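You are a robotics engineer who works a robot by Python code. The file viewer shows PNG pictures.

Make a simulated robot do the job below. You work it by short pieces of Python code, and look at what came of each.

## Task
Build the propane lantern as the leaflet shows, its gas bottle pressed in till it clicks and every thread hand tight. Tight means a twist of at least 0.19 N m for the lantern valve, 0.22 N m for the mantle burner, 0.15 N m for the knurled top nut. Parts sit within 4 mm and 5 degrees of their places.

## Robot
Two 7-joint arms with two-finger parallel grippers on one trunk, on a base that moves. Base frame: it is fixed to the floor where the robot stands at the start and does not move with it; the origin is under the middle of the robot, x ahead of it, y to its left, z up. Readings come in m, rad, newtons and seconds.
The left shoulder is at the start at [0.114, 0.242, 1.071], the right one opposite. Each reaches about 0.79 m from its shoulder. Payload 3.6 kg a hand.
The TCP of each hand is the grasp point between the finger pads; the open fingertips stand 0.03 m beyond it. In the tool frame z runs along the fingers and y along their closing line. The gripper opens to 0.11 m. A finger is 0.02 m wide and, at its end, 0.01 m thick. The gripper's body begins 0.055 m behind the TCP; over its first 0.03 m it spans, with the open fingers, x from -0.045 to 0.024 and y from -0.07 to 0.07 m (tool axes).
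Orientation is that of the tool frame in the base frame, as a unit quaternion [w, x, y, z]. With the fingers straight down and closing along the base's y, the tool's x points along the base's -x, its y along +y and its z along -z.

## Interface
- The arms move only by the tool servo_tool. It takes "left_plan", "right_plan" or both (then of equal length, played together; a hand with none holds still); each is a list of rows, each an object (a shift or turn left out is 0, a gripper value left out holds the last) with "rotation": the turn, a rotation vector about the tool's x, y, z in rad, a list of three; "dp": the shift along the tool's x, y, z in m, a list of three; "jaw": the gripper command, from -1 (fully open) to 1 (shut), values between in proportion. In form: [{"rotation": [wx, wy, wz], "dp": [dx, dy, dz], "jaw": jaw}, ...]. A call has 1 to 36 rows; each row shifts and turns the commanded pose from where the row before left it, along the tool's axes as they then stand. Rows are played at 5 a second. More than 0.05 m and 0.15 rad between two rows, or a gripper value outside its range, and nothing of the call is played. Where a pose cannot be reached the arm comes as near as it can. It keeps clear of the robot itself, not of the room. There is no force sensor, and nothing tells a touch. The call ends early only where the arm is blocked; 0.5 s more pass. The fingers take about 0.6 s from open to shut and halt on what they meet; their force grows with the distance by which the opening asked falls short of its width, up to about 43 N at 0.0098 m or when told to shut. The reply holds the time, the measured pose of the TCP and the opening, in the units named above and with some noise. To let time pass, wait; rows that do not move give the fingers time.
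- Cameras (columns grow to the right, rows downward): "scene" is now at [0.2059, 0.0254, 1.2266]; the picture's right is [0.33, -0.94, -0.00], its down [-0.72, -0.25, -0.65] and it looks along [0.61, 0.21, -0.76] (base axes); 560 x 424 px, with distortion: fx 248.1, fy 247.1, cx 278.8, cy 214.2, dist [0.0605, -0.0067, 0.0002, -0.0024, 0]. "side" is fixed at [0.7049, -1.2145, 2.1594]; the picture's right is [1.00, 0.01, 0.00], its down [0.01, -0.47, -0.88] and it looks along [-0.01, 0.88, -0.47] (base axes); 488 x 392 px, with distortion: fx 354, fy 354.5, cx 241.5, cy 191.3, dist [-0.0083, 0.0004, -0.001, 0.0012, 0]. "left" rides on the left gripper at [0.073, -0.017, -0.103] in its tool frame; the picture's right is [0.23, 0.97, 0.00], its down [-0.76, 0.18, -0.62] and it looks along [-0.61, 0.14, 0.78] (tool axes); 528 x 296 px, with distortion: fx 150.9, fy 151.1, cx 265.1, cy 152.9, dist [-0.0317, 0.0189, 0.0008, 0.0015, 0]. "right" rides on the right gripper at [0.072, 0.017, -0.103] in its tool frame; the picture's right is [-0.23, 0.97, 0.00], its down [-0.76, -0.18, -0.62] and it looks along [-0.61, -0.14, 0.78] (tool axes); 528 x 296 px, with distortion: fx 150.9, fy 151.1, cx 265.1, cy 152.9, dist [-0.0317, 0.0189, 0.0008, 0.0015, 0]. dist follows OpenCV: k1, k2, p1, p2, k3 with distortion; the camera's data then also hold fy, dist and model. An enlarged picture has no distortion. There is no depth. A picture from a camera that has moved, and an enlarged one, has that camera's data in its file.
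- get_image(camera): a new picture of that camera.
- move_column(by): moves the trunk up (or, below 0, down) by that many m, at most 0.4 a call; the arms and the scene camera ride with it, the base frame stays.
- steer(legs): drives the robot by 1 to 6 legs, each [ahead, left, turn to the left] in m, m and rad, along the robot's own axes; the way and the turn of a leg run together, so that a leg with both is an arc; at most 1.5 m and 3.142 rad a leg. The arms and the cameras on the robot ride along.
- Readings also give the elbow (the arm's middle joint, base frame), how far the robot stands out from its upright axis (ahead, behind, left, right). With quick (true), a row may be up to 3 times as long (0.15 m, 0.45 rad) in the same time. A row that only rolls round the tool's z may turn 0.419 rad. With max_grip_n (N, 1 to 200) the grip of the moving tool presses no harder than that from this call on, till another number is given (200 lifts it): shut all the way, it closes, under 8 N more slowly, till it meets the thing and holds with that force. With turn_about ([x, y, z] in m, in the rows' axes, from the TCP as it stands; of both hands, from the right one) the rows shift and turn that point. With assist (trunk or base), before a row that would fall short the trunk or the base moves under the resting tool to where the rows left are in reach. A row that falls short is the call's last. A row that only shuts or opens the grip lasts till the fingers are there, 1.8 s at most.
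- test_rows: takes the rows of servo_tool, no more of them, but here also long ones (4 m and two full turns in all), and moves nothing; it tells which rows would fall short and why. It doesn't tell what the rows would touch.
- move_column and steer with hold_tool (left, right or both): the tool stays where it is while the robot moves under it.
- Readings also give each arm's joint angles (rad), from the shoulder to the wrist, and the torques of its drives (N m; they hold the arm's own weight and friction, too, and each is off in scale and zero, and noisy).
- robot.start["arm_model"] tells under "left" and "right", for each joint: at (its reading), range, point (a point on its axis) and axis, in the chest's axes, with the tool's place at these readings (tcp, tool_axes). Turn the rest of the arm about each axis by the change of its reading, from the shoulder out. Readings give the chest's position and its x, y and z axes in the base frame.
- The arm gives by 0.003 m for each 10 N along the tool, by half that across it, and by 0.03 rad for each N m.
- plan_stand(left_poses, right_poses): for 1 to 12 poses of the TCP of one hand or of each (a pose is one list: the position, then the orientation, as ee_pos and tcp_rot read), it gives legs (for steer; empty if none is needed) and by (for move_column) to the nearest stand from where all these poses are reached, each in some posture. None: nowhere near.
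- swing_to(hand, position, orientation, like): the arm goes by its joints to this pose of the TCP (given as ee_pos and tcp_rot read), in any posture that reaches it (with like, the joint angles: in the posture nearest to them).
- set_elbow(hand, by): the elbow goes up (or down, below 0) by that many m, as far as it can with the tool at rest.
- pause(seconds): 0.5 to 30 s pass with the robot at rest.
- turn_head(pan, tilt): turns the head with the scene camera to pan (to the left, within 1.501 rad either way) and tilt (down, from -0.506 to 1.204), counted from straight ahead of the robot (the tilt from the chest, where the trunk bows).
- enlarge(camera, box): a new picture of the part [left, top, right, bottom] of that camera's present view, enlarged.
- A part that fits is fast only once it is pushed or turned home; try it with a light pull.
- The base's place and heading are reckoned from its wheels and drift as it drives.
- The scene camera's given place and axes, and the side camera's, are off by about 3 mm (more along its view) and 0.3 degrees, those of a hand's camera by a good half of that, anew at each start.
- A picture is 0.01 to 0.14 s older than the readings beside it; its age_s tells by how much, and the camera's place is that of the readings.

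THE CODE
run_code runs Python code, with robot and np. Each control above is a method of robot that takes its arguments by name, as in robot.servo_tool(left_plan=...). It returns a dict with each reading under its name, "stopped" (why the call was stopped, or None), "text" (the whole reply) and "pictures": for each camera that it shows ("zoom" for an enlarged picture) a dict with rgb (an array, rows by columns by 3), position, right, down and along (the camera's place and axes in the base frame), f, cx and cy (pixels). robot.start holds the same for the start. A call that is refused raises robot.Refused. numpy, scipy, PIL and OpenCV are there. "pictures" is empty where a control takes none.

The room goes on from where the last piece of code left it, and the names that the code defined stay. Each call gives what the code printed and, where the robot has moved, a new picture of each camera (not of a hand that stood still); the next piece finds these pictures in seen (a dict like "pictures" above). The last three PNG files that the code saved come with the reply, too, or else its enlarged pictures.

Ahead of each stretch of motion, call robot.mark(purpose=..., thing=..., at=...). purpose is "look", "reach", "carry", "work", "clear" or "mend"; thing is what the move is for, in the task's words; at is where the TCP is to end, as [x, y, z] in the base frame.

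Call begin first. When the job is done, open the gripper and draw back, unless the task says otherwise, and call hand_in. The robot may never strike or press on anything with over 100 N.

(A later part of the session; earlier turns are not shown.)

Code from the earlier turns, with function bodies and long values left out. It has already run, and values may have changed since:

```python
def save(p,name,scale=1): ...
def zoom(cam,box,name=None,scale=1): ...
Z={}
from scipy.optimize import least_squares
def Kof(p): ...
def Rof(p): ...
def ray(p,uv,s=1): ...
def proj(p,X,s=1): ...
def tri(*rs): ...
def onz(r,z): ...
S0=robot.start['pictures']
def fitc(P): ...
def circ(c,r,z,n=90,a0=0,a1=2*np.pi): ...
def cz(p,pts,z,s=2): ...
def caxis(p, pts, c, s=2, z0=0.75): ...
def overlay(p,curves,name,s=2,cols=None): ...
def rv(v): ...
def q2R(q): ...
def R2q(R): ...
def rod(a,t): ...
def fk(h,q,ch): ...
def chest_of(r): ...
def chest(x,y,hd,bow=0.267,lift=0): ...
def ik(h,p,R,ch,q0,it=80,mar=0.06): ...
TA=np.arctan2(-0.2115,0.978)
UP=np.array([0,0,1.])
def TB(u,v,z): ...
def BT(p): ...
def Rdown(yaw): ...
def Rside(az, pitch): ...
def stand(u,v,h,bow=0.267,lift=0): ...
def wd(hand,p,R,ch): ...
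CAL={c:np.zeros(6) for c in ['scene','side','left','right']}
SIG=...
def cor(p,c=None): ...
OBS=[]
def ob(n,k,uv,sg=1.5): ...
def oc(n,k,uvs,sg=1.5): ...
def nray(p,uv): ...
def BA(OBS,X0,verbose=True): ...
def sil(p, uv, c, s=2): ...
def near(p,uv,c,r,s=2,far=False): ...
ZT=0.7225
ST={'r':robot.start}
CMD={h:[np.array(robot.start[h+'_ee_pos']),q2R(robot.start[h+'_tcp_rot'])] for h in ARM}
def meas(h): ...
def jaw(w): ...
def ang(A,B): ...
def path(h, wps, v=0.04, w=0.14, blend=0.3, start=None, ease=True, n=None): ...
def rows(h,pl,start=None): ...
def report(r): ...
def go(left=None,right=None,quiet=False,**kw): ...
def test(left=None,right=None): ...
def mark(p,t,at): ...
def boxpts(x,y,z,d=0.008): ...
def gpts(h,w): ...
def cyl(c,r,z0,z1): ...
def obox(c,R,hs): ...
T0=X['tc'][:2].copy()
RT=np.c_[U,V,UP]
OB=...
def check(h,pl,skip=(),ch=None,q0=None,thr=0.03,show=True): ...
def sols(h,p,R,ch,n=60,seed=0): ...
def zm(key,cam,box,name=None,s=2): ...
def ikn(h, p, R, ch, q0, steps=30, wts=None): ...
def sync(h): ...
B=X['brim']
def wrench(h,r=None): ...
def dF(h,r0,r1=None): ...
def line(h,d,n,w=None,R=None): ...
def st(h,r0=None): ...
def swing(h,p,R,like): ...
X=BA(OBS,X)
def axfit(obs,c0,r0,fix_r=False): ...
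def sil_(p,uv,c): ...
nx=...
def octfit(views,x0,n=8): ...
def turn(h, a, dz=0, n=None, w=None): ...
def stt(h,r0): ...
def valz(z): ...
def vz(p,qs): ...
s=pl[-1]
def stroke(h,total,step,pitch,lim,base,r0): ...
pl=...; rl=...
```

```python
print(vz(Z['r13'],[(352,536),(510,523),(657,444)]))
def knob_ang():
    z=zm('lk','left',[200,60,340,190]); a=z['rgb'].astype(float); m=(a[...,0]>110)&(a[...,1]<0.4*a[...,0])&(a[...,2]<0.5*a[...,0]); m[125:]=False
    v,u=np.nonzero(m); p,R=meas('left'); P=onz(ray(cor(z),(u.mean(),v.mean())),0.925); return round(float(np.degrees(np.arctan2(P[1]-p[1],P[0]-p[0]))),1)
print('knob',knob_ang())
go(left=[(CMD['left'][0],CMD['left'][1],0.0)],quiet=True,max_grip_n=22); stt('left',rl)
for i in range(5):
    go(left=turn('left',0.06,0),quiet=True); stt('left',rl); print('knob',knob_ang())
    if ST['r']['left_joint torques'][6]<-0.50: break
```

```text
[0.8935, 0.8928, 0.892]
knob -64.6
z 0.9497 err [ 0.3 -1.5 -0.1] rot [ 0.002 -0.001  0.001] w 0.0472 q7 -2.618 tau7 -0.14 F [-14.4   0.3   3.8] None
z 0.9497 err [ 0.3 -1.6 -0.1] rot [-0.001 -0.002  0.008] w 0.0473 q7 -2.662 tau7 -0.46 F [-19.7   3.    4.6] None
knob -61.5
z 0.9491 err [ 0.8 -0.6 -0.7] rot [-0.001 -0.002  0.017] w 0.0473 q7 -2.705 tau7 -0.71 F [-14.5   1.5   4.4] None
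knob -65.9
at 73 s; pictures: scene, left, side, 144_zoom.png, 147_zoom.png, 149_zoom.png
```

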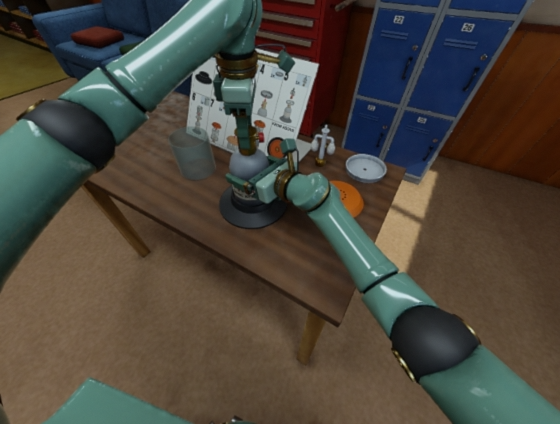

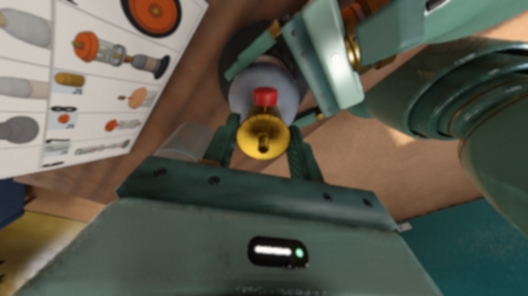

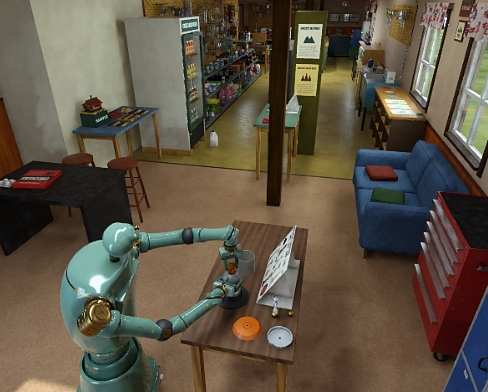

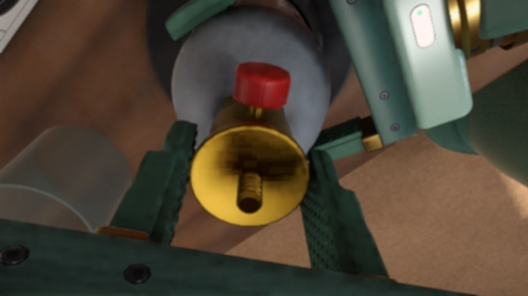

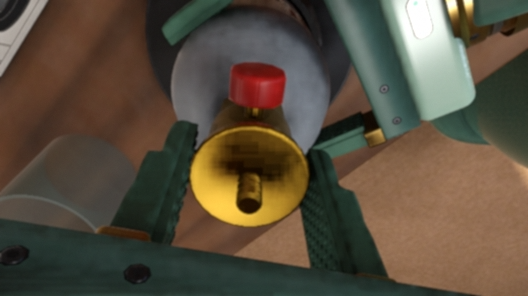

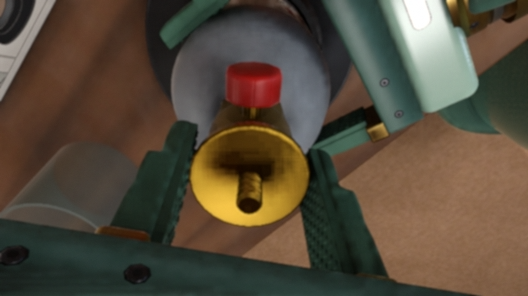

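```python
S2=TB(-.26,.16,0); H2=TA+np.radians(30); ch2=chest(S2[0],S2[1],H2); print(S2,np.degrees(H2))
print('mantles',tri(ray(cor(Z['c6']),(675,568),2),ray(cor(Z['r6']),(364,298),2)),tri(ray(cor(Z['c6']),(428,514),2),ray(cor(Z['r6']),(265,291),2)))
bc=X['bf']
print('burner',[sil(Z['c6'],q,bc) for q in [(545,190),(665,197),(556,250),(632,260),(500,253),(670,290),(453,345),(708,402),(378,430),(755,460),(447,700),(607,640),(598,130),(633,135)]])
print('burner r6',[sil(Z['r6'],q,bc) for q in [(304,103),(363,90),(295,146),(370,143),(274,199),(380,198),(274,385),(340,372)]])
qr=np.array(ST['r']['right_joint angles']); ql=np.array(ST['r']['left_joint angles'])
qtop=np.array([2.08,.34,-1.6,1.4,-1.95,1.9,-1.0])
tc=X['trim']
for ph in [160,200,240,280]:
    a=np.radians(ph); p=np.array([tc[0]+.059*np.cos(a),tc[1]+.059*np.sin(a),.755])
    for ps in [ph-90,ph+90]:
        q,e=ikn('right',p,Rdown(np.radians(ps)),ch2,qtop+[0,0,0,0,0,0,1]); print('tray',ph,ps%360,np.round(q,2),round(e,3))
for ps in [100,-80]:
    q,e=ikn('right',np.r_[bc[:2],.855],Rdown(np.radians(ps)),ch2,qtop+[0,0,0,0,0,0,2 if ps>0 else 0]); print('burner',ps,np.round(q,2),round(e,3))
for ps in [60,30,0,-60,-120,-180,-240]:
    q,e=ikn('right',np.r_[B[:2],1.08],Rdown(np.radians(ps)),ch2,qtop+[0,0,0,0,0,0,-1.3-np.radians(ps)*.9]); print('top',ps,np.round(q,2),round(e,3),fk('right',q,ch2)[2][3])
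for a in [-30,-45,-60,-75]:
  for pit in [15,25]:
    s=sols('left',np.r_[B[:2],.815],Rside(np.radians(a),np.radians(pit)),ch2,0) if 0 else None
    q,e=ikn('left',np.r_[B[:2],.815],Rside(np.radians(a),np.radians(pit)),ch2,[.8,.5,-.7,2,2.3,-1,0]); print('hold',a,pit,np.round(q,2),round(e,3),fk('left',q,ch2)[2][3])
```

```text
[0.1672 0.1724 0.    ] 17.797262312557315
mantles (array([0.8518, 0.0819, 0.7657]), [0.0002, 0.0002]) (array([0.853 , 0.1318, 0.7659]), [0.0, 0.0])
burner [array([-0.0107,  0.8388]), array([0.0111, 0.8402]), array([-0.007 ,  0.8268]), array([0.0071, 0.8266]), array([-0.0173,  0.8251]), array([0.015 , 0.8214]), array([-0.0237,  0.8047]), array([0.0258, 0.7991]), array([-0.036 ,  0.7847]), array([0.0366, 0.7883]), array([-0.0153,  0.721 ]), array([0.0149, 0.7411]), array([-0.0028,  0.8518]), array([0.0036, 0.8516])]
burner r6 [array([-0.0115,  0.8388]), array([0.0109, 0.8391]), array([-0.0138,  0.8244]), array([0.0161, 0.8206]), array([-0.0211,  0.8062]), array([0.0228, 0.8   ]), array([-0.0157,  0.7235]), array([0.0152, 0.7268])]
tray 160 70 [ 1.48  0.97 -1.44  1.47 -2.25  1.65  2.23] 0.0
tray 160 250 [ 1.72  0.96 -1.81  1.47 -2.03  1.46 -0.81] 0.0
tray 200 110 [ 1.54  1.06 -1.55  1.46 -2.16  1.57  1.49] 0.0
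tray 200 290 [ 1.76  1.04 -1.87  1.46 -1.98  1.42 -1.59] 0.0
tray 240 150 [ 1.61  1.04 -1.65  1.3  -2.05  1.52  0.66] 0.0
tray 240 330 [ 1.78  1.02 -1.91  1.3  -1.89  1.4  -2.43] 0.0
tray 280 190 [ 1.66  0.91 -1.71  1.02 -1.95  1.51 -0.19] 0.0
tray 280 10 [ 1.96  0.94 -2.21  1.21 -1.76  1.21 -3.  ] 0.041
burner 100 [ 1.83  0.64 -1.66  1.22 -2.1   1.79  1.73] 0.0
burner -80 [ 1.89  0.63 -1.76  1.22 -2.01  1.73 -1.39] 0.0
top 60 [ 2.5   0.49 -1.73  1.81 -1.61  1.83 -3.  ] 0.041 [ 0.6056 -0.0696  1.245 ]
top 30 [ 2.38  0.42 -1.6   1.72 -1.76  2.07 -2.73] 0.0 [ 0.6222 -0.0408  1.2236]
top 0 [ 2.32  0.42 -1.53  1.72 -1.84  2.15 -2.22] 0.0 [ 0.6292 -0.0385  1.2105]
top -60 [ 2.31  0.42 -1.52  1.72 -1.85  2.16 -1.18] 0.0 [ 0.6299 -0.0382  1.2091]
top -120 [ 2.31  0.42 -1.51  1.73 -1.86  2.17 -0.13] 0.0 [ 0.6306 -0.0379  1.2076]
top -180 [ 2.3   0.42 -1.51  1.73 -1.86  2.17  0.91] 0.0 [ 0.6308 -0.0378  1.2072]
top -240 [ 2.3   0.42 -1.5   1.72 -1.87  2.18  1.96] 0.0 [ 0.6314 -0.0375  1.206 ]
hold -30 15 [ 1.05  0.46 -1.53  2.08  2.56  0.95  0.97] 0.0 [0.3653 0.6068 0.8662]
hold -30 25 [ 1.39  0.41 -1.78  2.12  2.75  1.13  1.07] 0.0 [0.4243 0.6119 0.9389]
hold -45 15 [ 1.48  0.49 -1.91  2.02  2.48  0.64  1.54] 0.0 [0.4167 0.6351 0.9607]
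hold -45 25 [ 1.87  0.31 -2.24  2.06  2.59  0.77  1.78] 0.0 [0.4687 0.5994 1.0634]
hold -60 15 [ 1.48  0.53 -1.85  1.9   2.31  0.16  1.9 ] 0.0 [0.4099 0.6442 0.9645]
hold -60 25 [ 0.45 -0.02 -0.47  1.95  1.31 -1.52  2.85] 0.0 [0.2854 0.4429 0.7702]
hold -75 15 [ 1.22  0.51 -1.45  1.73  2.29 -0.5   2.04] 0.0 [0.3848 0.6309 0.9082]
hold -75 25 [ 1.36  0.51 -1.55  1.79  1.97 -0.51  2.46] 0.0 [0.4056 0.635  0.9412]
at 73 s; pictures: none, as the robot has not moved
```

```python
OB.pop('valve'); OB['valve']=cyl(nx,.04,.89,.941); OB['stud']=cyl(nx,.005,.9,.957)
OB['bottle']=cyl(nx,.048,ZT,.885); OB['tray']=cyl(X['trim'],.061,ZT,.737); OB['burner']=cyl(X['bt'],.037,ZT,.824); OB['burnertop']=cyl(X['bt'],.011,ZT,.857)
def yawof(R): return np.degrees(np.arctan2(-R[1,0],-R[0,0]))
pL,RL=CMD['left']; pR,RR=CMD['right']; print(yawof(RL))
def Rside2(az,pit): return Rside(az,pit)@rv([0,0,np.pi])
RL1=RL@rv([0,0,-1.4]); RL2=Rside2(np.radians(-95),np.radians(70))
plL=[(pL,RL,0.085)]+path('left',[(pL+[0,0,.05],RL),(pL+[-.11,.04,.07],RL1),(np.array([.42,.30,1.0]),RL2,0.11)],start=(pL,RL,0.085))
hb=RR[:,2].copy(); hb[2]=0; hb/=np.linalg.norm(hb)
RR1=Rside(np.radians(40),np.radians(45)); RR2=Rdown(np.radians(150))
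plR=[(pR,RR,0.11)]+path('right',[(pR-0.09*hb+[0,0,.005],RR),(np.array([.55,-.05,.92]),RR1,.09),(np.array([.52,-.36,.90]),RR2,0.05)],start=(pR,RR,0.11))
QL=check('left',plL); QR=check('right',plR)
print(np.round(np.array(QL)[::3],2)); print(np.round(np.array(QR)[::3],2))
test(left=plL,right=plR)
```

```text
106.7469523933695
left 25 rows; ik err 0.0001 q end [ 2.27  1.34 -1.7   2.09  2.68 -1.89 -0.26] elbow [0.2052 0.5401 1.1122] 
  near: {('fing', 'valve'): (0.0025, 1)}
right 21 rows; ik err 0.0002 q end [ 1.43  1.07 -0.99  1.78 -2.56  2.31  0.31] elbow [ 0.2775 -0.5024  1.0209] 
  near: {('fing', 'bottle'): (0.0067, 1), ('body', 'bottle'): (0.0088, 0), ('body', 'valve'): (0.0234, 0)}
[[ 1.63  0.52 -0.96  1.27  2.31 -2.63 -2.72]
 [ 1.81  0.56 -1.1   1.26  2.5  -2.64 -2.56]
 [ 1.89  0.69 -1.25  1.44  2.55 -2.5  -2.18]
 [ 1.98  0.81 -1.37  1.59  2.59 -2.39 -1.8 ]
 [ 2.09  0.91 -1.49  1.73  2.62 -2.31 -1.41]
 [ 2.17  1.   -1.58  1.81  2.68 -2.21 -1.08]
 [ 2.21  1.11 -1.64  1.9   2.71 -2.09 -0.78]
 [ 2.25  1.24 -1.68  2.01  2.7  -1.97 -0.47]
 [ 2.27  1.34 -1.7   2.09  2.68 -1.89 -0.26]]
[[ 1.07 -0.3  -0.77  0.86 -1.97  0.56 -1.12]
 [ 0.93 -0.02 -0.83  1.37 -2.29  0.67 -0.71]
 [ 0.96  0.26 -0.82  1.86 -2.8   1.19 -0.19]
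 [ 1.28  0.58 -1.    2.1  -2.79  1.59  0.15]
 [ 1.32  0.75 -0.95  2.13 -2.72  1.86  0.27]
 [ 1.35  0.91 -0.92  2.06 -2.62  2.06  0.34]
 [ 1.4   1.04 -0.95  1.87 -2.57  2.24  0.33]]
25 rows: every row is in reach
at 73 s; pictures: scene, side
```

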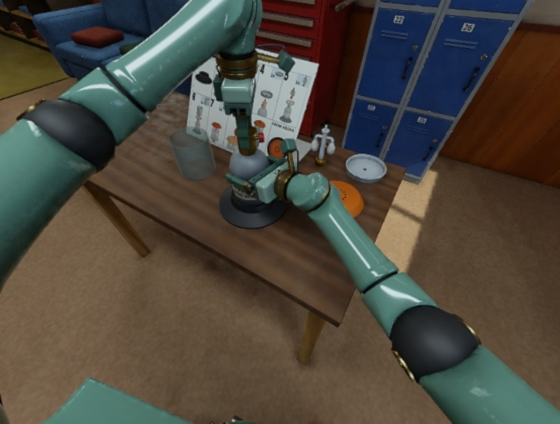

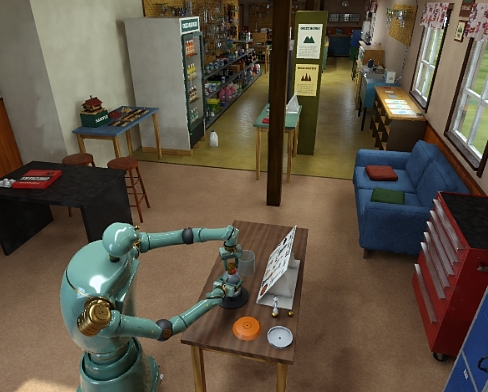

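```python
RR1=Rside(np.radians(58),np.radians(45)); RR2=Rdown(np.radians(160))
plR=[(pR,RR,0.0),(pR,RR,0.11)]+path('right',[(pR-0.09*hb+[0,0,.005],RR),(np.array([.56,-.05,.92]),RR1,.09),(np.array([.52,-.36,.90]),RR2,0.05)],start=(pR,RR,0.11))
plL=[(pL,RL,0.085),(pL,RL,0.085)]+plL[1:]
QR=check('right',plR[1:]); print(np.round(np.array(QR)[::3],2))
mark('clear','lantern valve',plL[-1][0])
r=go(left=plL,right=plR,max_grip_n=200)
zm('c17','scene',[222,108,272,163],'a.png')
zm('s8','side',[215,250,250,285],'b.png')
zm('r14','right',[264,0,528,148],'c.png')
```

```text
right 22 rows; ik err 0.0002 q end [ 1.4   1.06 -0.94  1.78 -2.61  2.35  0.11] elbow [ 0.2782 -0.5007  1.0152] 
  near: {('fing', 'bottle'): (0.0067, 1), ('body', 'bottle'): (0.0088, 0), ('body', 'valve'): (0.0234, 0)}
[[ 1.07 -0.3  -0.77  0.86 -1.97  0.56 -1.12]
 [ 0.94 -0.02 -0.83  1.35 -2.25  0.68 -0.75]
 [ 1.01  0.28 -0.82  1.78 -2.54  1.13 -0.41]
 [ 1.18  0.54 -0.83  1.97 -2.53  1.54 -0.32]
 [ 1.23  0.71 -0.81  2.04 -2.56  1.79 -0.11]
 [ 1.27  0.86 -0.81  2.02 -2.57  2.    0.04]
 [ 1.33  0.99 -0.86  1.91 -2.58  2.21  0.11]
 [ 1.4   1.06 -0.94  1.78 -2.61  2.35  0.11]]
left pos [0.4211 0.2986 0.999 ] err mm [ 1.1 -1.4 -1. ] rot err [-0.004  0.001 -0.003] w 0.1089 
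   q [2.3, 1.344, -1.728, 2.096, 2.681, -1.88, -0.267] tau [8.48, -4.36, 6.14, -1.66, 0.27, 0.35, -0.11] elbow [0.2033, 0.5421, 1.1095]
right pos [ 0.5191 -0.3608  0.8997] err mm [-0.9 -0.8 -0.3] rot err [ 0.001  0.004 -0.005] w 0.05 
   q [1.45, 1.079, -1.011, 1.789, -2.538, 2.29, 0.161] tau [11.32, 3.46, 7.41, 0.83, 0.19, -0.05, 0.02] elbow [0.2772, -0.5044, 1.0196]
t 80.0 stopped None chest [0.0951, -0.0003, 1.0802] base [0.0038, -0.0008, -0.002]
at 80 s; pictures: scene, right, left, side, a.png, b.png, c.png
```

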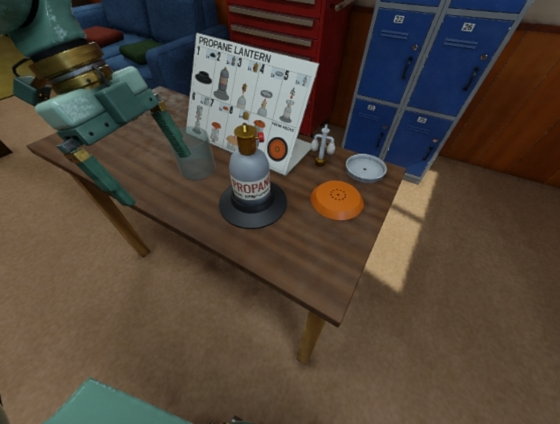

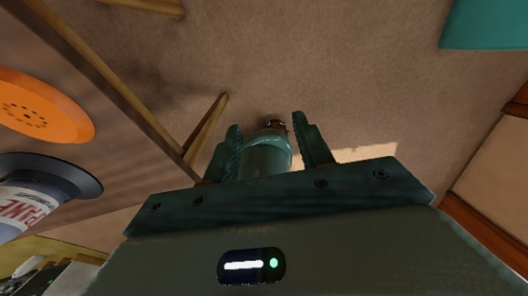

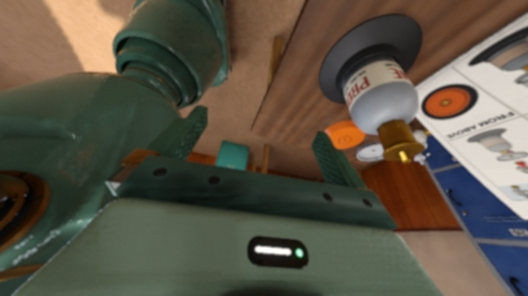

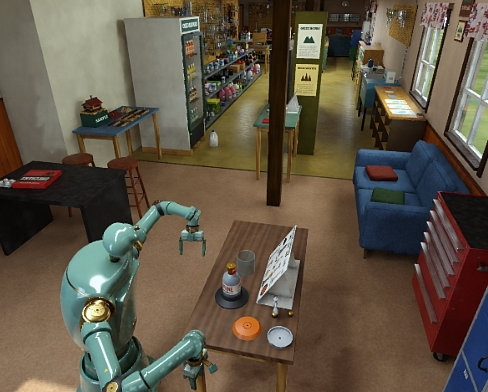

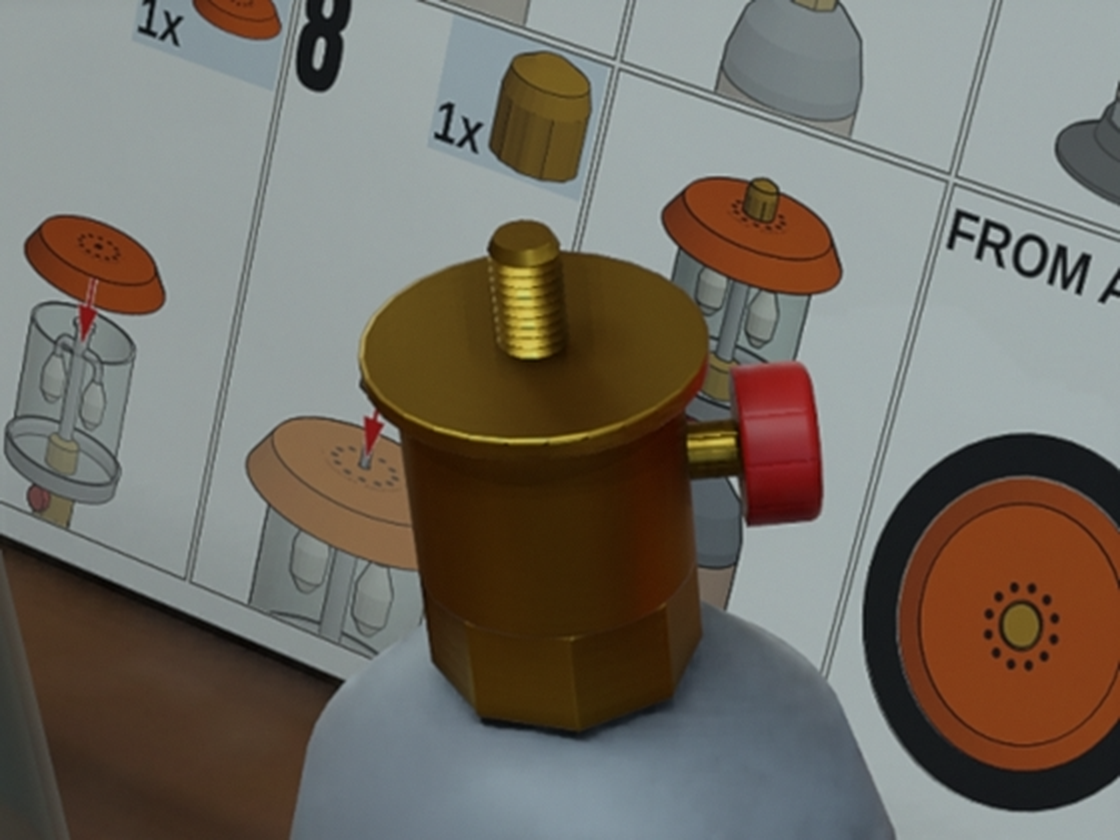

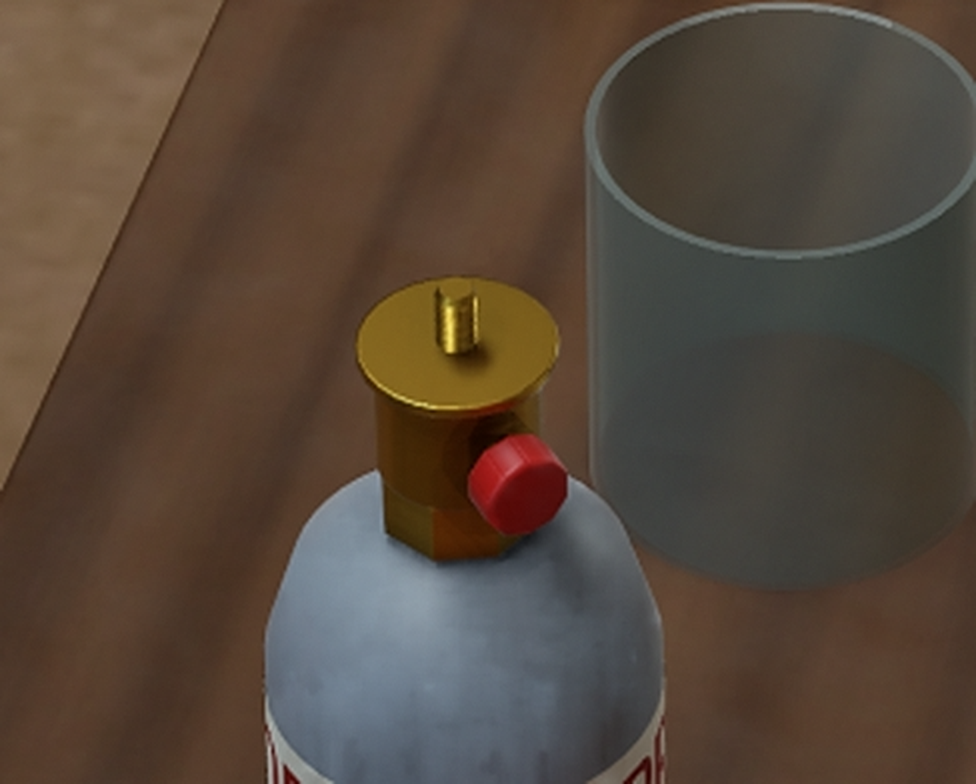

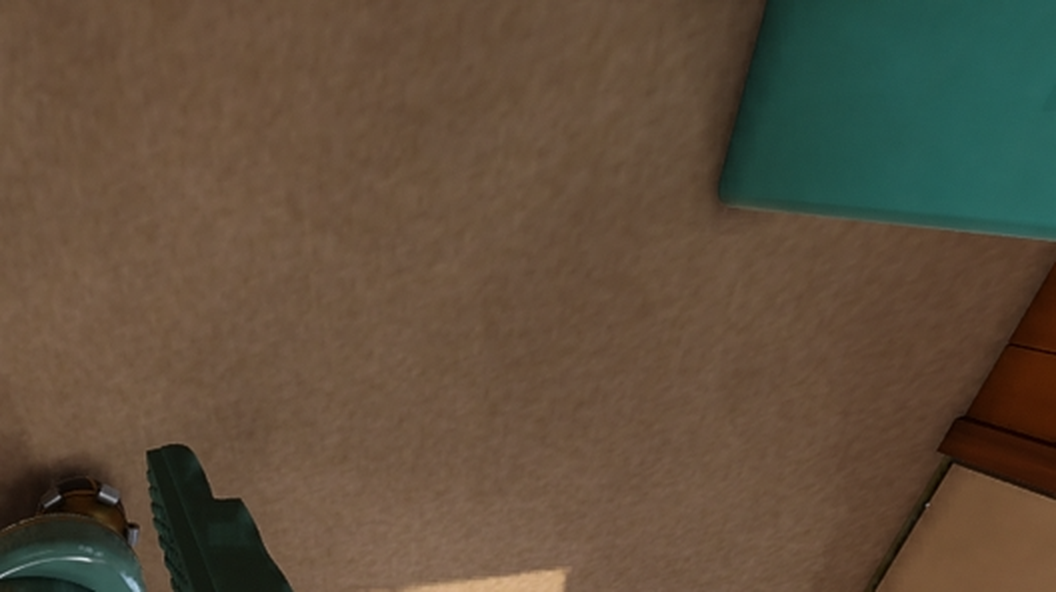

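```python
stud=tri(ray(cor(Z['c17']),(523,238),2),ray(cor(Z['s8']),(457,293),2)); print('stud',stud)
print('flange',tri(ray(cor(Z['c17']),(535,345),2),ray(cor(Z['s8']),(458,343),2)))
pr=dict(seen['right']); pr['cam']='right'
print('leg',BT(onz(ray(cor(pr),(226,94)),0)),'wheel',onz(ray(cor(Z['r14']),(85,480),2),.05),onz(ray(cor(Z['r14']),(135,535),2),.06))
S2=TB(-.265,.168,0); x,y,th=ST['r']['robot x, y, heading']; dth=H2-th
d=rv([0,0,-(th+dth/2)])@(S2-[x,y,0])/np.sinc(dth/2/np.pi); print(S2,d,dth)
mark('reach','globe tray',[X['trim'][0]-.03,X['trim'][1]-.05,.755])
r=robot.steer(legs=[[float(d[0]),float(d[1]),float(dth)]]); ST['r']=r; sync('left'); sync('right'); report(r)
r=robot.turn_head(pan=-0.25,tilt=0.62); ST['r']=r
```

```text
stud (array([0.6284, 0.2442, 0.9571]), [0.0003, 0.0003])
flange (array([0.6283, 0.2444, 0.9416]), [0.0001, 0.0001])
leg [0.0665 0.0397 0.    ] wheel [ 0.1474 -0.2044  0.05  ] [ 0.0068 -0.2269  0.06  ]
[0.164  0.1813 0.    ] [0.1871 0.156  0.    ] 0.31262082519522527
left pos [0.4699 0.5982 1.0002] err mm [0. 0. 0.] rot err [0. 0. 0.] w 0.1089 
   q [2.3, 1.346, -1.728, 2.096, 2.681, -1.88, -0.267] tau [8.51, -4.52, 6.06, -1.63, 0.2, 0.35, -0.09] elbow [0.1928, 0.7595, 1.1098]
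right pos [0.7685 0.0005 0.9009] err mm [0. 0. 0.] rot err [0. 0. 0.] w 0.05 
   q [1.45, 1.079, -1.011, 1.789, -2.538, 2.292, 0.161] tau [11.27, 4.18, 7.49, 1.6, 0.29, 0.0, -0.06] elbow [0.5842, -0.212, 1.022]
t 83.2 stopped None chest [0.2538, 0.2125, 1.0804] base [0.1627, 0.1839, 0.31]
at 85 s; pictures: scene, right, left, side
```

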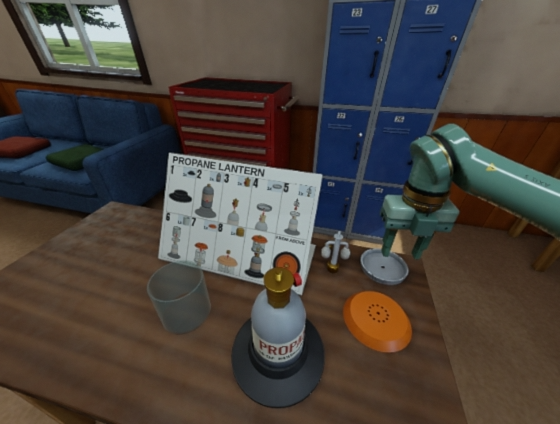

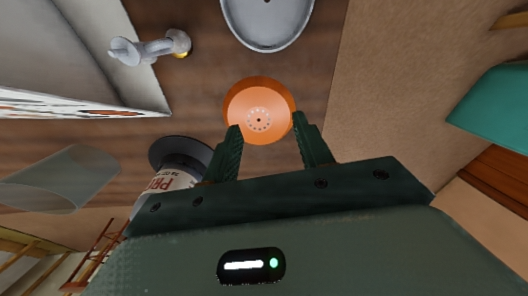

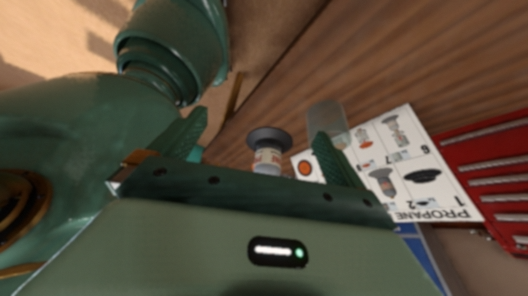

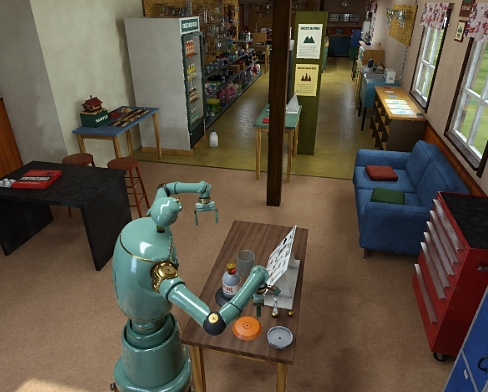

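```python
zm('c18','scene',[315,225,420,355],'a.png')
zm('c19','scene',[245,255,315,308],'b.png')
zm('r15','right',[95,0,335,150],'c.png')
for k in ['c18','c19','r15']: Z[k]['ep']=1
print(proj(cor(Z['c18']),[X['bt'],X['bf'],X['ch'],X['th']],2),proj(cor(Z['c19']),[stud[0]],2),proj(cor(Z['r15']),[X['bt'],X['bf'],X['ch'],X['th'],X['lc']],2))
```

```text
[[387.3675  48.8335]
 [381.4305  81.245 ]
 [634.1475 580.2229]
 [666.0306 279.6001]] [[546.1089 288.9781]] [[134.6673 229.2026]
 [188.6136 218.8674]
 [706.0205 479.4861]
 [736.7174  -4.8523]
 [364.7502 456.3003]]
at 85 s; pictures: a.png, b.png, c.png
```

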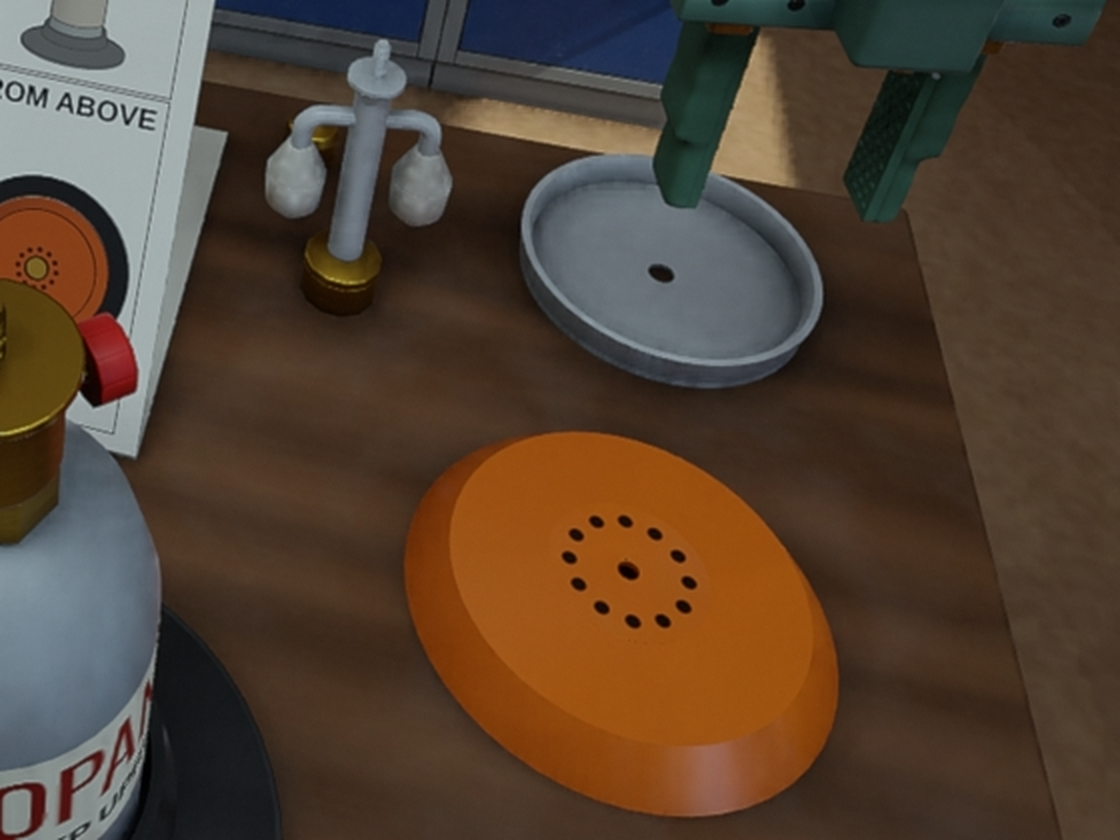

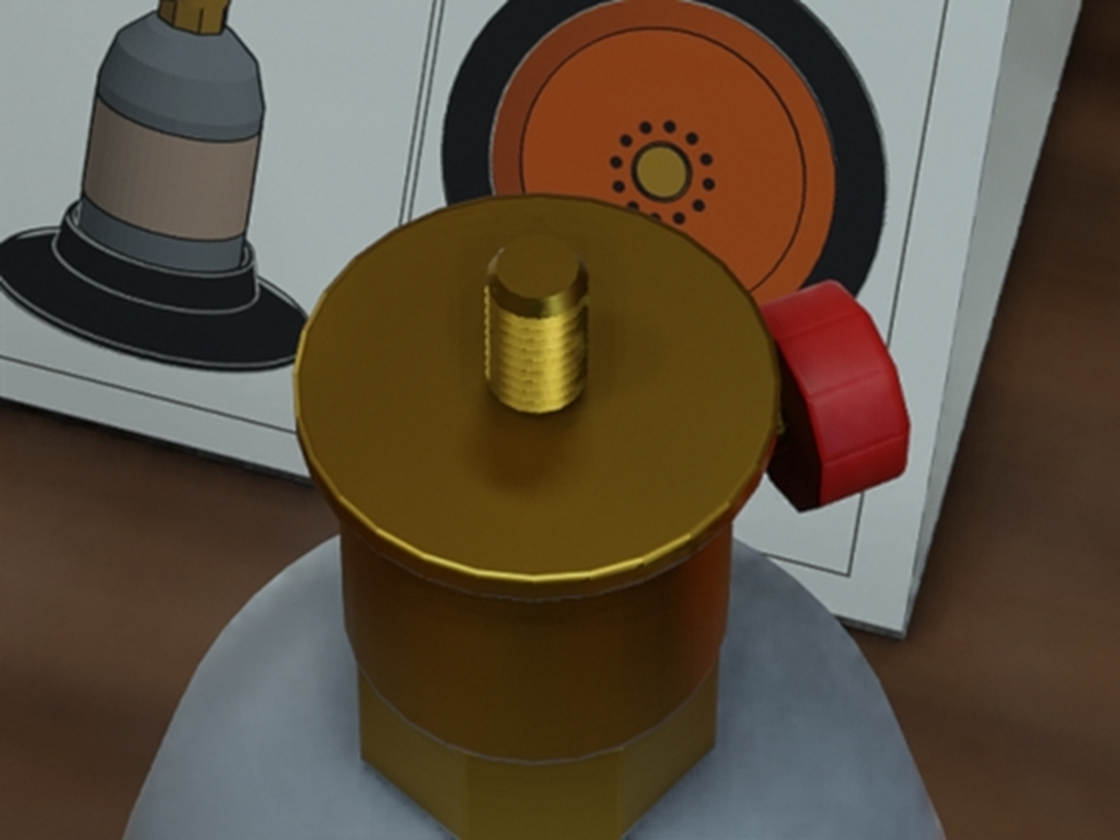

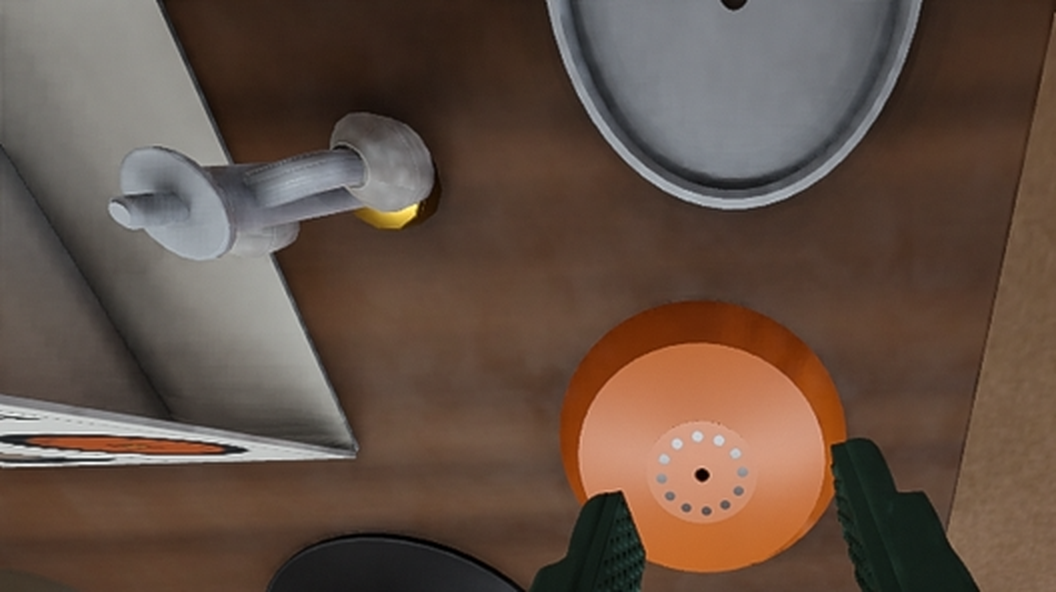

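```python
DR=np.zeros(3); C0=np.array([0.7,0.15,0])
def drift(D): R=rv([0,0,D[2]]); return R,C0+[D[0],D[1],0]-R@C0   # old frame -> present frame
def isold(p): return p['cam']=='side' or p.get('ep',0)==0
def cor(p,c=None):
    c=CAL[p['cam']] if c is None else c
    R=Rof(p); R2=rv(c[3:]).T@R; q=dict(p); pos=np.array(p['position'])+R.T@c[:3]
    if isold(p): A,t=drift(DR); pos=A@pos+t; R2=R2@A.T
    q['position']=pos; q['right'],q['down'],q['along']=R2; return q
def zm(key,cam,box,name=None,s=2):
    z=zoom(cam,box,name,s); z['cam']=cam; z['ep']=1; Z[key]=z; return z
def BA(OBS,X0,verbose=True):
    global DR
    names=list(X0); idx={}; x=[np.concatenate([CAL[c] for c in CAL]),DR]; n=27
    for k in names: idx[k]=slice(n,n+len(X0[k])); n+=len(X0[k]); x.append(X0[k])
    x=np.concatenate(x); cams=list(CAL)
    pre=[(t,nm,cams.index(p['cam']),np.array(p['position']),Rof(p),nray(p,uv),np.hypot(sg/(2*p['f']),6e-4),isold(p)) for t,nm,p,uv,sg in OBS]
    def f(x):
        res=[x[6*i:6*i+6]/SIG[c] for i,c in enumerate(cams)]; Rs=[rv(x[6*i+3:6*i+6]) for i in range(4)]; A,tt=drift(x[24:27])
        for t,nm,i,pos,R,d,sg,old in pre:
            o=pos+R.T@x[6*i:6*i+3]; v=R.T@Rs[i]@d; X=x[idx[nm]]
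            if old: o=A@o+tt; v=A@v
            if t=='p':
                w=X-o; res.append(np.cross(w/np.linalg.norm(w),v)/sg)
            else:
                s=(X[2]-o[2])/v[2]; P=o+s*v; e=P[:2]-X[:2]; nn=np.r_[e/np.linalg.norm(e),0]; tg=np.cross(UP,nn); m=np.cross(tg,v); m/=np.linalg.norm(m)
                res.append([(np.linalg.norm(e)-X[3])*abs(m@nn)/s/sg])
        return np.concatenate(res)
    s=least_squares(f,x,loss='soft_l1',f_scale=2,x_scale=1e-3); sd=np.sqrt(np.diag(np.linalg.inv(s.jac.T@s.jac)))
    for i,c in enumerate(cams): CAL[c]=s.x[6*i:6*i+6].copy()
    DR=s.x[24:27].copy()
    print('rms',np.sqrt(np.mean(s.fun[24:]**2)),'max',abs(s.fun[24:]).max(),'drift',DR)
    for i,c in enumerate(cams): print(c,CAL[c],sd[6*i:6*i+6])
    for k in (names if verbose is True else verbose): print(k,s.x[idx[k]],sd[idx[k]])
    return {k:s.x[idx[k]].copy() for k in names}
ob('stud','c17',(523,238),2);ob('stud','s8',(457,293),2);ob('stud','c19',(538,266),2); X['stud']=stud[0]
oc('vf2','c19',[(294,380),(780,385),(540,194),(540,578),(365,520),(710,520)],3); oc('vf2','s8',[(357,343),(559,343),(458,276),(458,409)]); oc('vf2','c17',[(360,350),(710,340),(530,442)],2); X['vf2']=np.array([.628,.244,.9416,.024])
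ob('bt','c18',(382,44));ob('bf','c18',(377,75));ob('ch','c18',(629,570),1);ob('th','c18',(661,273),1)
oc('trim','c18',[(521,225),(822,290),(610,154),(710,368)])
ob('bt','r15',(119,213));ob('bf','r15',(174,203),2);ob('ch','r15',(702,474),1);ob('lc','r15',(357,454),3)
oc('trim','r15',[(735,209),(546,0),(921,0),(600,130),(865,135)])
X=BA(OBS,X,['bt','bf','ch','th','trim','stud','vf2','grim','lc','tc'])
```

```text
rms 0.3738128311569758 max 2.100463811662573 drift [0.0028 0.001  0.0015]
scene [ 0.0002 -0.     -0.005  -0.0022  0.0024 -0.002 ] [0.0011 0.0011 0.0009 0.0016 0.0015 0.0012]
side [-0.0006  0.0002 -0.0005 -0.0023 -0.0028  0.0011] [0.0019 0.0019 0.0032 0.001  0.0011 0.002 ]
left [ 0.0014  0.0011 -0.0021 -0.0012  0.0018 -0.0004] [0.0008 0.0008 0.0011 0.0016 0.0015 0.0016]
right [-0.0012  0.0004  0.0025 -0.0011 -0.0011 -0.0006] [0.0006 0.0006 0.0007 0.0015 0.0014 0.0015]
bt [0.8596 0.1093 0.8564] [0.0007 0.0005 0.0006]
bf [0.8599 0.1091 0.8401] [0.0007 0.0005 0.0006]
ch [0.7165 0.0277 0.7428] [0.0005 0.0004 0.0006]
th [ 0.8749 -0.0302  0.7238] [0.001  0.0006 0.0009]
trim [ 0.8745 -0.0304  0.7365  0.0607] [0.0006 0.0005 0.0007 0.0003]
stud [0.6309 0.2454 0.9574] [0.001  0.0007 0.0009]
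vf2 [0.6308 0.2454 0.9416 0.0238] [0.0008 0.0007 0.0008 0.0002]
grim [0.7081 0.465  0.8329 0.0537] [0.0015 0.0014 0.0012 0.0004]
lc [0.7653 0.1959 0.7234] [0.0012 0.0011 0.0014]
tc [ 0.3913 -0.0393  0.7159] [0.0014 0.0017 0.003 ]
at 85 s; pictures: none, as the robot has not moved
```

```python
A_,t_=drift(DR); T0=(A_@np.r_[T0,0]+t_)[:2]
nx=X['vf2'][:2].copy(); tc=X['trim']
OB.update({'table':obox(TB(.273,.55,ZT-.015),RT,np.array([.273,.55,.015])),'bottle':cyl(nx,.048,ZT,.885),'valve':cyl(nx,.04,.89,.942),'stud':cyl(nx,.005,.9,.958),'base':cyl(nx,.06,ZT,.764),'brim':cyl(nx,.094,ZT,.735),
 'tray':cyl(tc,.061,ZT,.737),'burner':cyl(X['bt'],.037,ZT,.824),'burnertop':cyl(X['bt'],.011,ZT,.857),'globe':cyl(X['grim'],.054,ZT,.834),'cap':cyl(X['ch'],.0735,ZT,.743)}); OB.pop('neck')
ph=np.radians(240); gt=np.array([tc[0]+.0585*np.cos(ph),tc[1]+.0585*np.sin(ph),.7565]); Rt=Rdown(np.radians(150))
plR=path('right',[(gt+[-.01,.005,.085],Rt,.036),(gt+[0,0,.03],Rt,.036)],v=.025)
aL=np.radians(-72); hL=np.array([np.cos(aL),np.sin(aL),0]); RH=Rside2(aL,np.radians(15)); gh=np.r_[nx,.825]-0.010*hL
plL=path('left',[(gh-0.15*hL+[0,0,.05],Rside2(aL,np.radians(25)),.11),(gh-0.085*hL+[0,0,.003],RH,.11)],v=.035)
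check('right',plR+[(gt,Rt,.036)],skip=['tray']); Q=check('left',plL+path('left',[(gh,)],start=plL[-1])); print(np.round(np.array(Q)[::3],2))
test(left=plL+path('left',[(gh,)],start=plL[-1]),right=plR)
```

```text
right 10 rows; ik err 0.0002 q end [ 1.15  0.96 -0.87  1.26 -2.56  1.89  0.4 ] elbow [ 0.5779 -0.1914  0.9612] 
  near: {('fing', 'table'): (0.004, 9), ('fing', 'apron'): (0.0265, 9)}
left 17 rows; ik err 0.0001 q end [ 1.36  0.53 -1.62  1.78  2.42 -0.31 -1.22] elbow [0.3963 0.6509 0.9396] 
  near: {('fing', 'globe'): (0.0199, 10), ('body', 'globe'): (0.0173, 10), ('cam', 'table'): (0.0249, 16), ('fing', 'bottle'): (0.007, 15), ('body', 'bottle'): (0.0035, 16), ('body', 'valve'): (0.0136, 16)}
[[ 2.28  1.34 -1.72  2.1   2.67 -1.82 -0.29]
 [ 2.06  1.26 -1.73  2.14  2.51 -1.31 -0.5 ]
 [ 1.78  1.1  -1.71  2.1   2.43 -0.81 -0.79]
 [ 1.41  0.87 -1.57  1.95  2.51 -0.53 -1.17]
 [ 1.28  0.74 -1.51  1.87  2.53 -0.48 -1.29]
 [ 1.35  0.55 -1.6   1.79  2.43 -0.33 -1.23]]
17 rows: every row is in reach
at 85 s; pictures: scene, side
```

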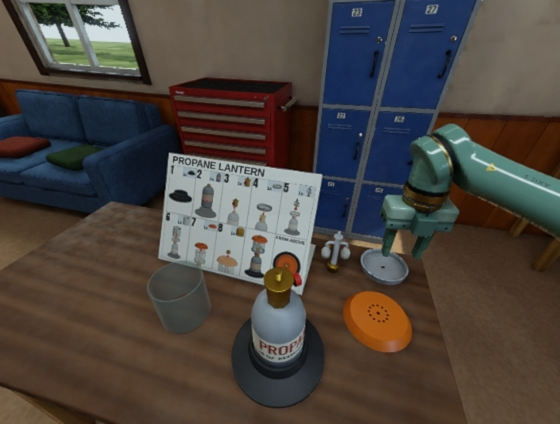

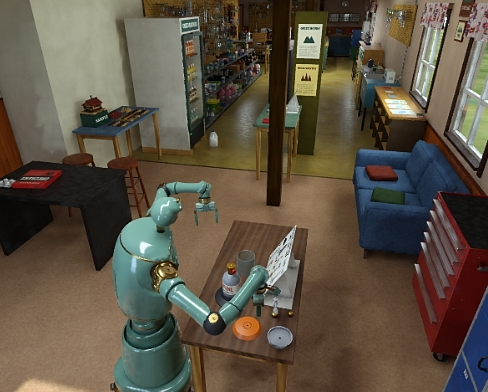

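```python
aL=np.radians(-66); hL=np.array([np.cos(aL),np.sin(aL),0]); RH=Rside2(aL,np.radians(22)); gh=np.r_[nx,.822]-0.014*hL
plL=path('left',[(gh-0.15*hL+[-.025,-.01,.07],Rside2(aL,np.radians(32)),.11),(gh-0.08*hL+[0,0,.006],RH,.11)],v=.035)
Q=check('left',plL+path('left',[(gh,)],start=plL[-1])); print(np.round(np.array(Q)[::3],2))
mark('reach','globe tray',gt)
r=go(left=plL,right=plR)
zm('r16','right',[100,40,360,186],'a.png')
zm('l10','left',[150,0,400,170],'b.png')
```

```text
left 17 rows; ik err 0.0002 q end [ 1.76  0.45 -2.08  1.89  1.77  0.13 -0.5 ] elbow [0.4383 0.6446 1.0335] 
  near: {('fing', 'bottle'): (0.007, 15), ('body', 'bottle'): (0.0001, 16), ('body', 'valve'): (0.0099, 16)}
[[ 2.28  1.34 -1.72  2.11  2.67 -1.82 -0.28]
 [ 2.1   1.29 -1.73  2.24  2.44 -1.28 -0.37]
 [ 1.86  1.14 -1.77  2.3   2.09 -0.7  -0.41]
 [ 1.59  0.89 -1.77  2.14  1.87 -0.3  -0.55]
 [ 1.44  0.76 -1.69  2.01  1.93 -0.25 -0.71]
 [ 1.73  0.49 -2.04  1.91  1.73  0.09 -0.47]]
left pos [0.5917 0.3315 0.8307] err mm [-0.9  0.2  2.7] rot err [-0.    -0.    -0.001] w 0.1089 
   q [1.403, 0.799, -1.642, 2.023, 1.948, -0.295, -0.731] tau [11.83, 1.81, 6.42, 2.65, 0.11, 0.69, -0.12] elbow [0.337, 0.7061, 0.9663]
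right pos [ 0.8451 -0.0822  0.7903] err mm [-0.2 -1.2  3.8] rot err [ 0.005  0.003 -0.   ] w 0.0356 
   q [1.22, 0.997, -0.906, 1.307, -2.55, 1.96, 0.393] tau [13.4, 7.21, 6.88, 2.39, 0.18, 0.0, -0.02] elbow [0.5814, -0.1966, 0.9764]
t 87.4 stopped None chest [0.2541, 0.2127, 1.0799] base [0.1626, 0.1838, 0.31]
at 87 s; pictures: scene, right, left, side, a.png, b.png
```

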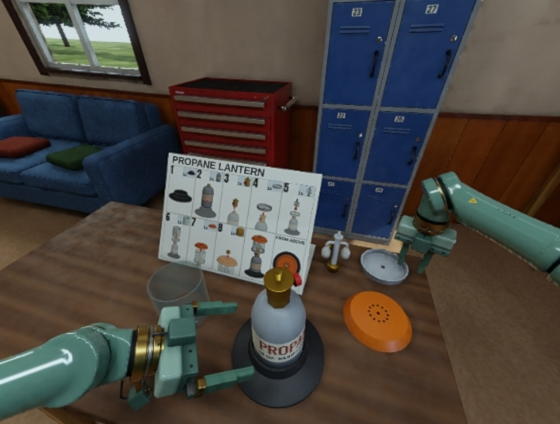

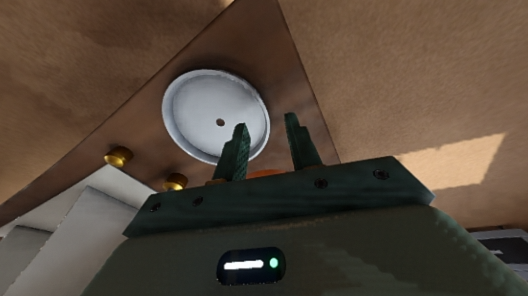

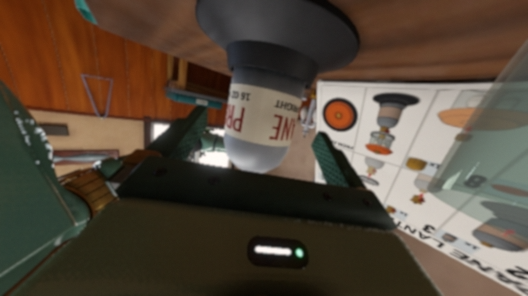

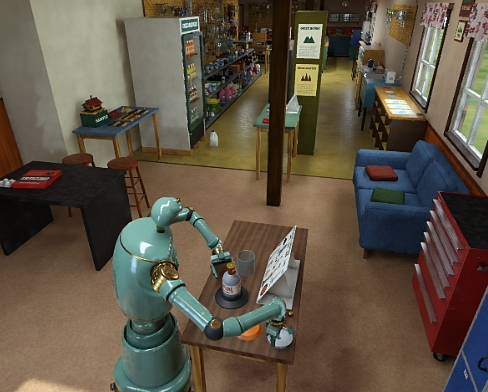

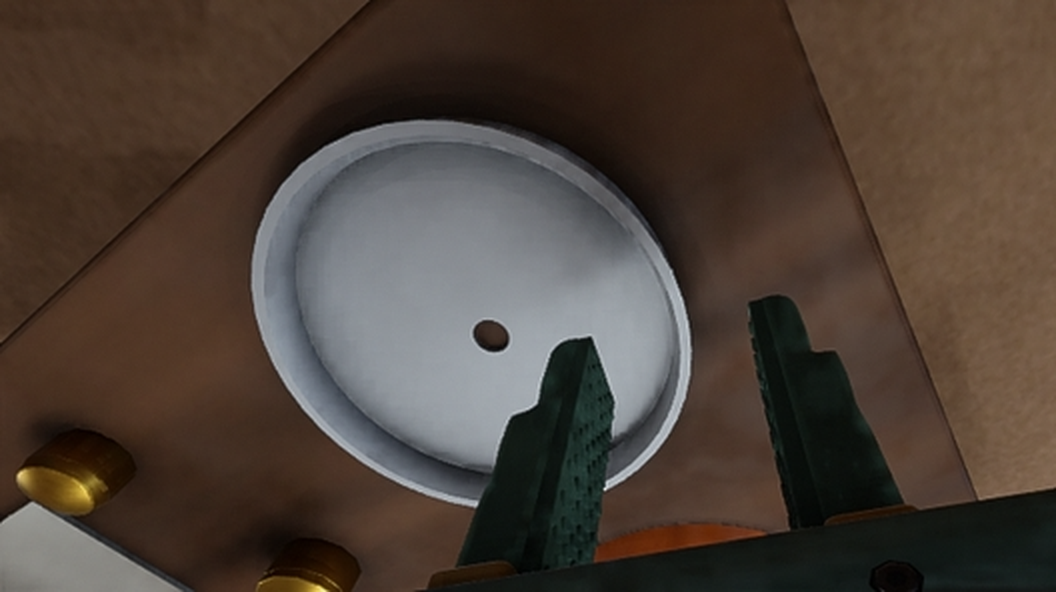

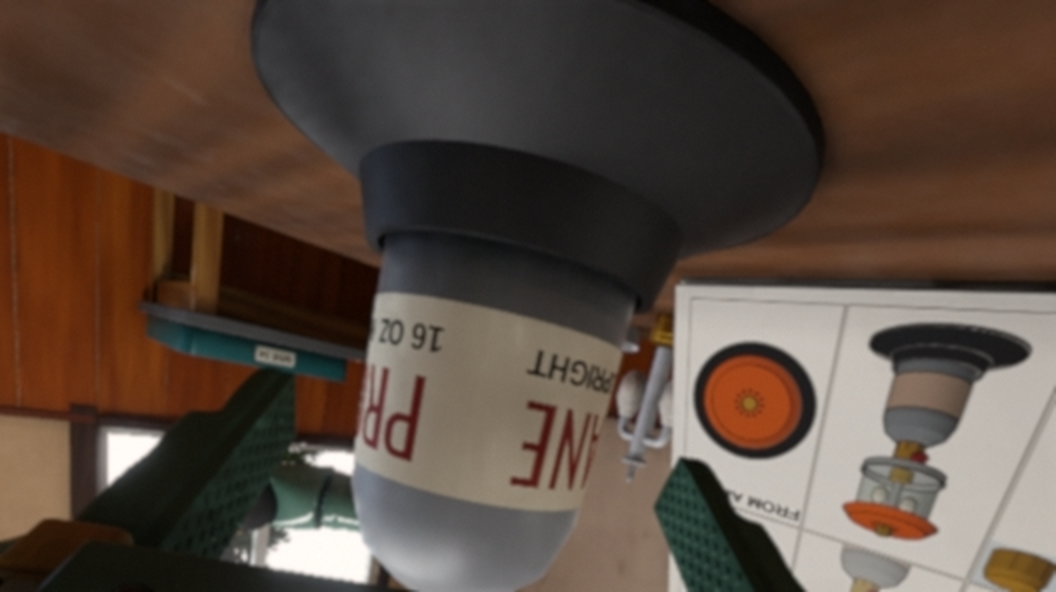

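```python
def tcp_from(z):
    # the tool's pose at the time of a hand picture
    h=z['cam']; p0,R0=np.array(robot.start[h+'_ee_pos']),q2R(robot.start[h+'_tcp_rot']); c=S0[h]
    Rrel=Rof(c)@R0; trel=R0.T@(np.array(c['position'])-p0); R=Rof(z).T@Rrel; return np.array(z['position'])-R@trel,R
print(tcp_from(Z['r16'])[0],CMD['right'][0],tcp_from(Z['l10'])[0],CMD['left'][0])
print(proj(cor(Z['r16']),[X['th']],2), cz(cor(Z['r16']),[(251,275),(440,119),(692,350),(330,452),(640,466),(600,162)],.7365))
print([sil(Z['l10'],q,nx) for q in [(378,290),(356,450),(630,330),(590,480)]])
print('nut',onz(ray(cor(Z['r16']),(55,489),2),.7425),tri(ray(cor(Z['r16']),(55,489),2),ray(cor(Z['s4']),(698,545),2)))
```

```text
[ 0.845  -0.0792  0.7891] [ 0.8453 -0.081   0.7865] [0.5908 0.3317 0.8295] [0.5926 0.3313 0.828 ]
[[488.6891 332.507 ]] (array([ 0.874 , -0.0286]), np.float64(0.06275527069708761), np.float64(0.0020422032780068587))
[array([0.0489, 0.7772]), array([0.0487, 0.8373]), array([-0.0485,  0.7706]), array([-0.0487,  0.8292])]
nut [0.9416 0.1104 0.7425] (array([0.9421, 0.1116, 0.7417]), [0.0002, 0.0002])
at 87 s; pictures: none, as the robot has not moved
```

```python
gh=np.r_[nx,.818]-0.015*hL
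plL=path('left',[(gh,RH,.11)],v=.02); plR=path('right',[(gt+[0,0,.001],Rt,.030)],v=.01)
r=go(left=plL,right=plR)
```

```text
left pos [0.6253 0.259  0.819 ] err mm [ 0.6 -0.1  1. ] rot err [-0.001  0.     0.   ] w 0.1089 
   q [1.716, 0.464, -2.044, 1.885, 1.792, 0.099, -0.545] tau [14.0, 0.81, 6.32, 1.26, 0.07, 0.73, -0.15] elbow [0.4344, 0.6454, 1.0222]
right pos [ 0.8446 -0.0822  0.7613] err mm [-0.7 -1.2  3.8] rot err [ 0.004  0.001 -0.   ] w 0.0298 
   q [1.161, 0.972, -0.89, 1.272, -2.541, 1.88, 0.417] tau [12.74, 7.48, 6.51, 2.49, 0.23, 0.03, 0.01] elbow [0.5792, -0.1929, 0.9667]
t 89.1 stopped None chest [0.2539, 0.2125, 1.0802] base [0.1626, 0.1838, 0.31]
at 89 s; pictures: scene, right, left, side
```

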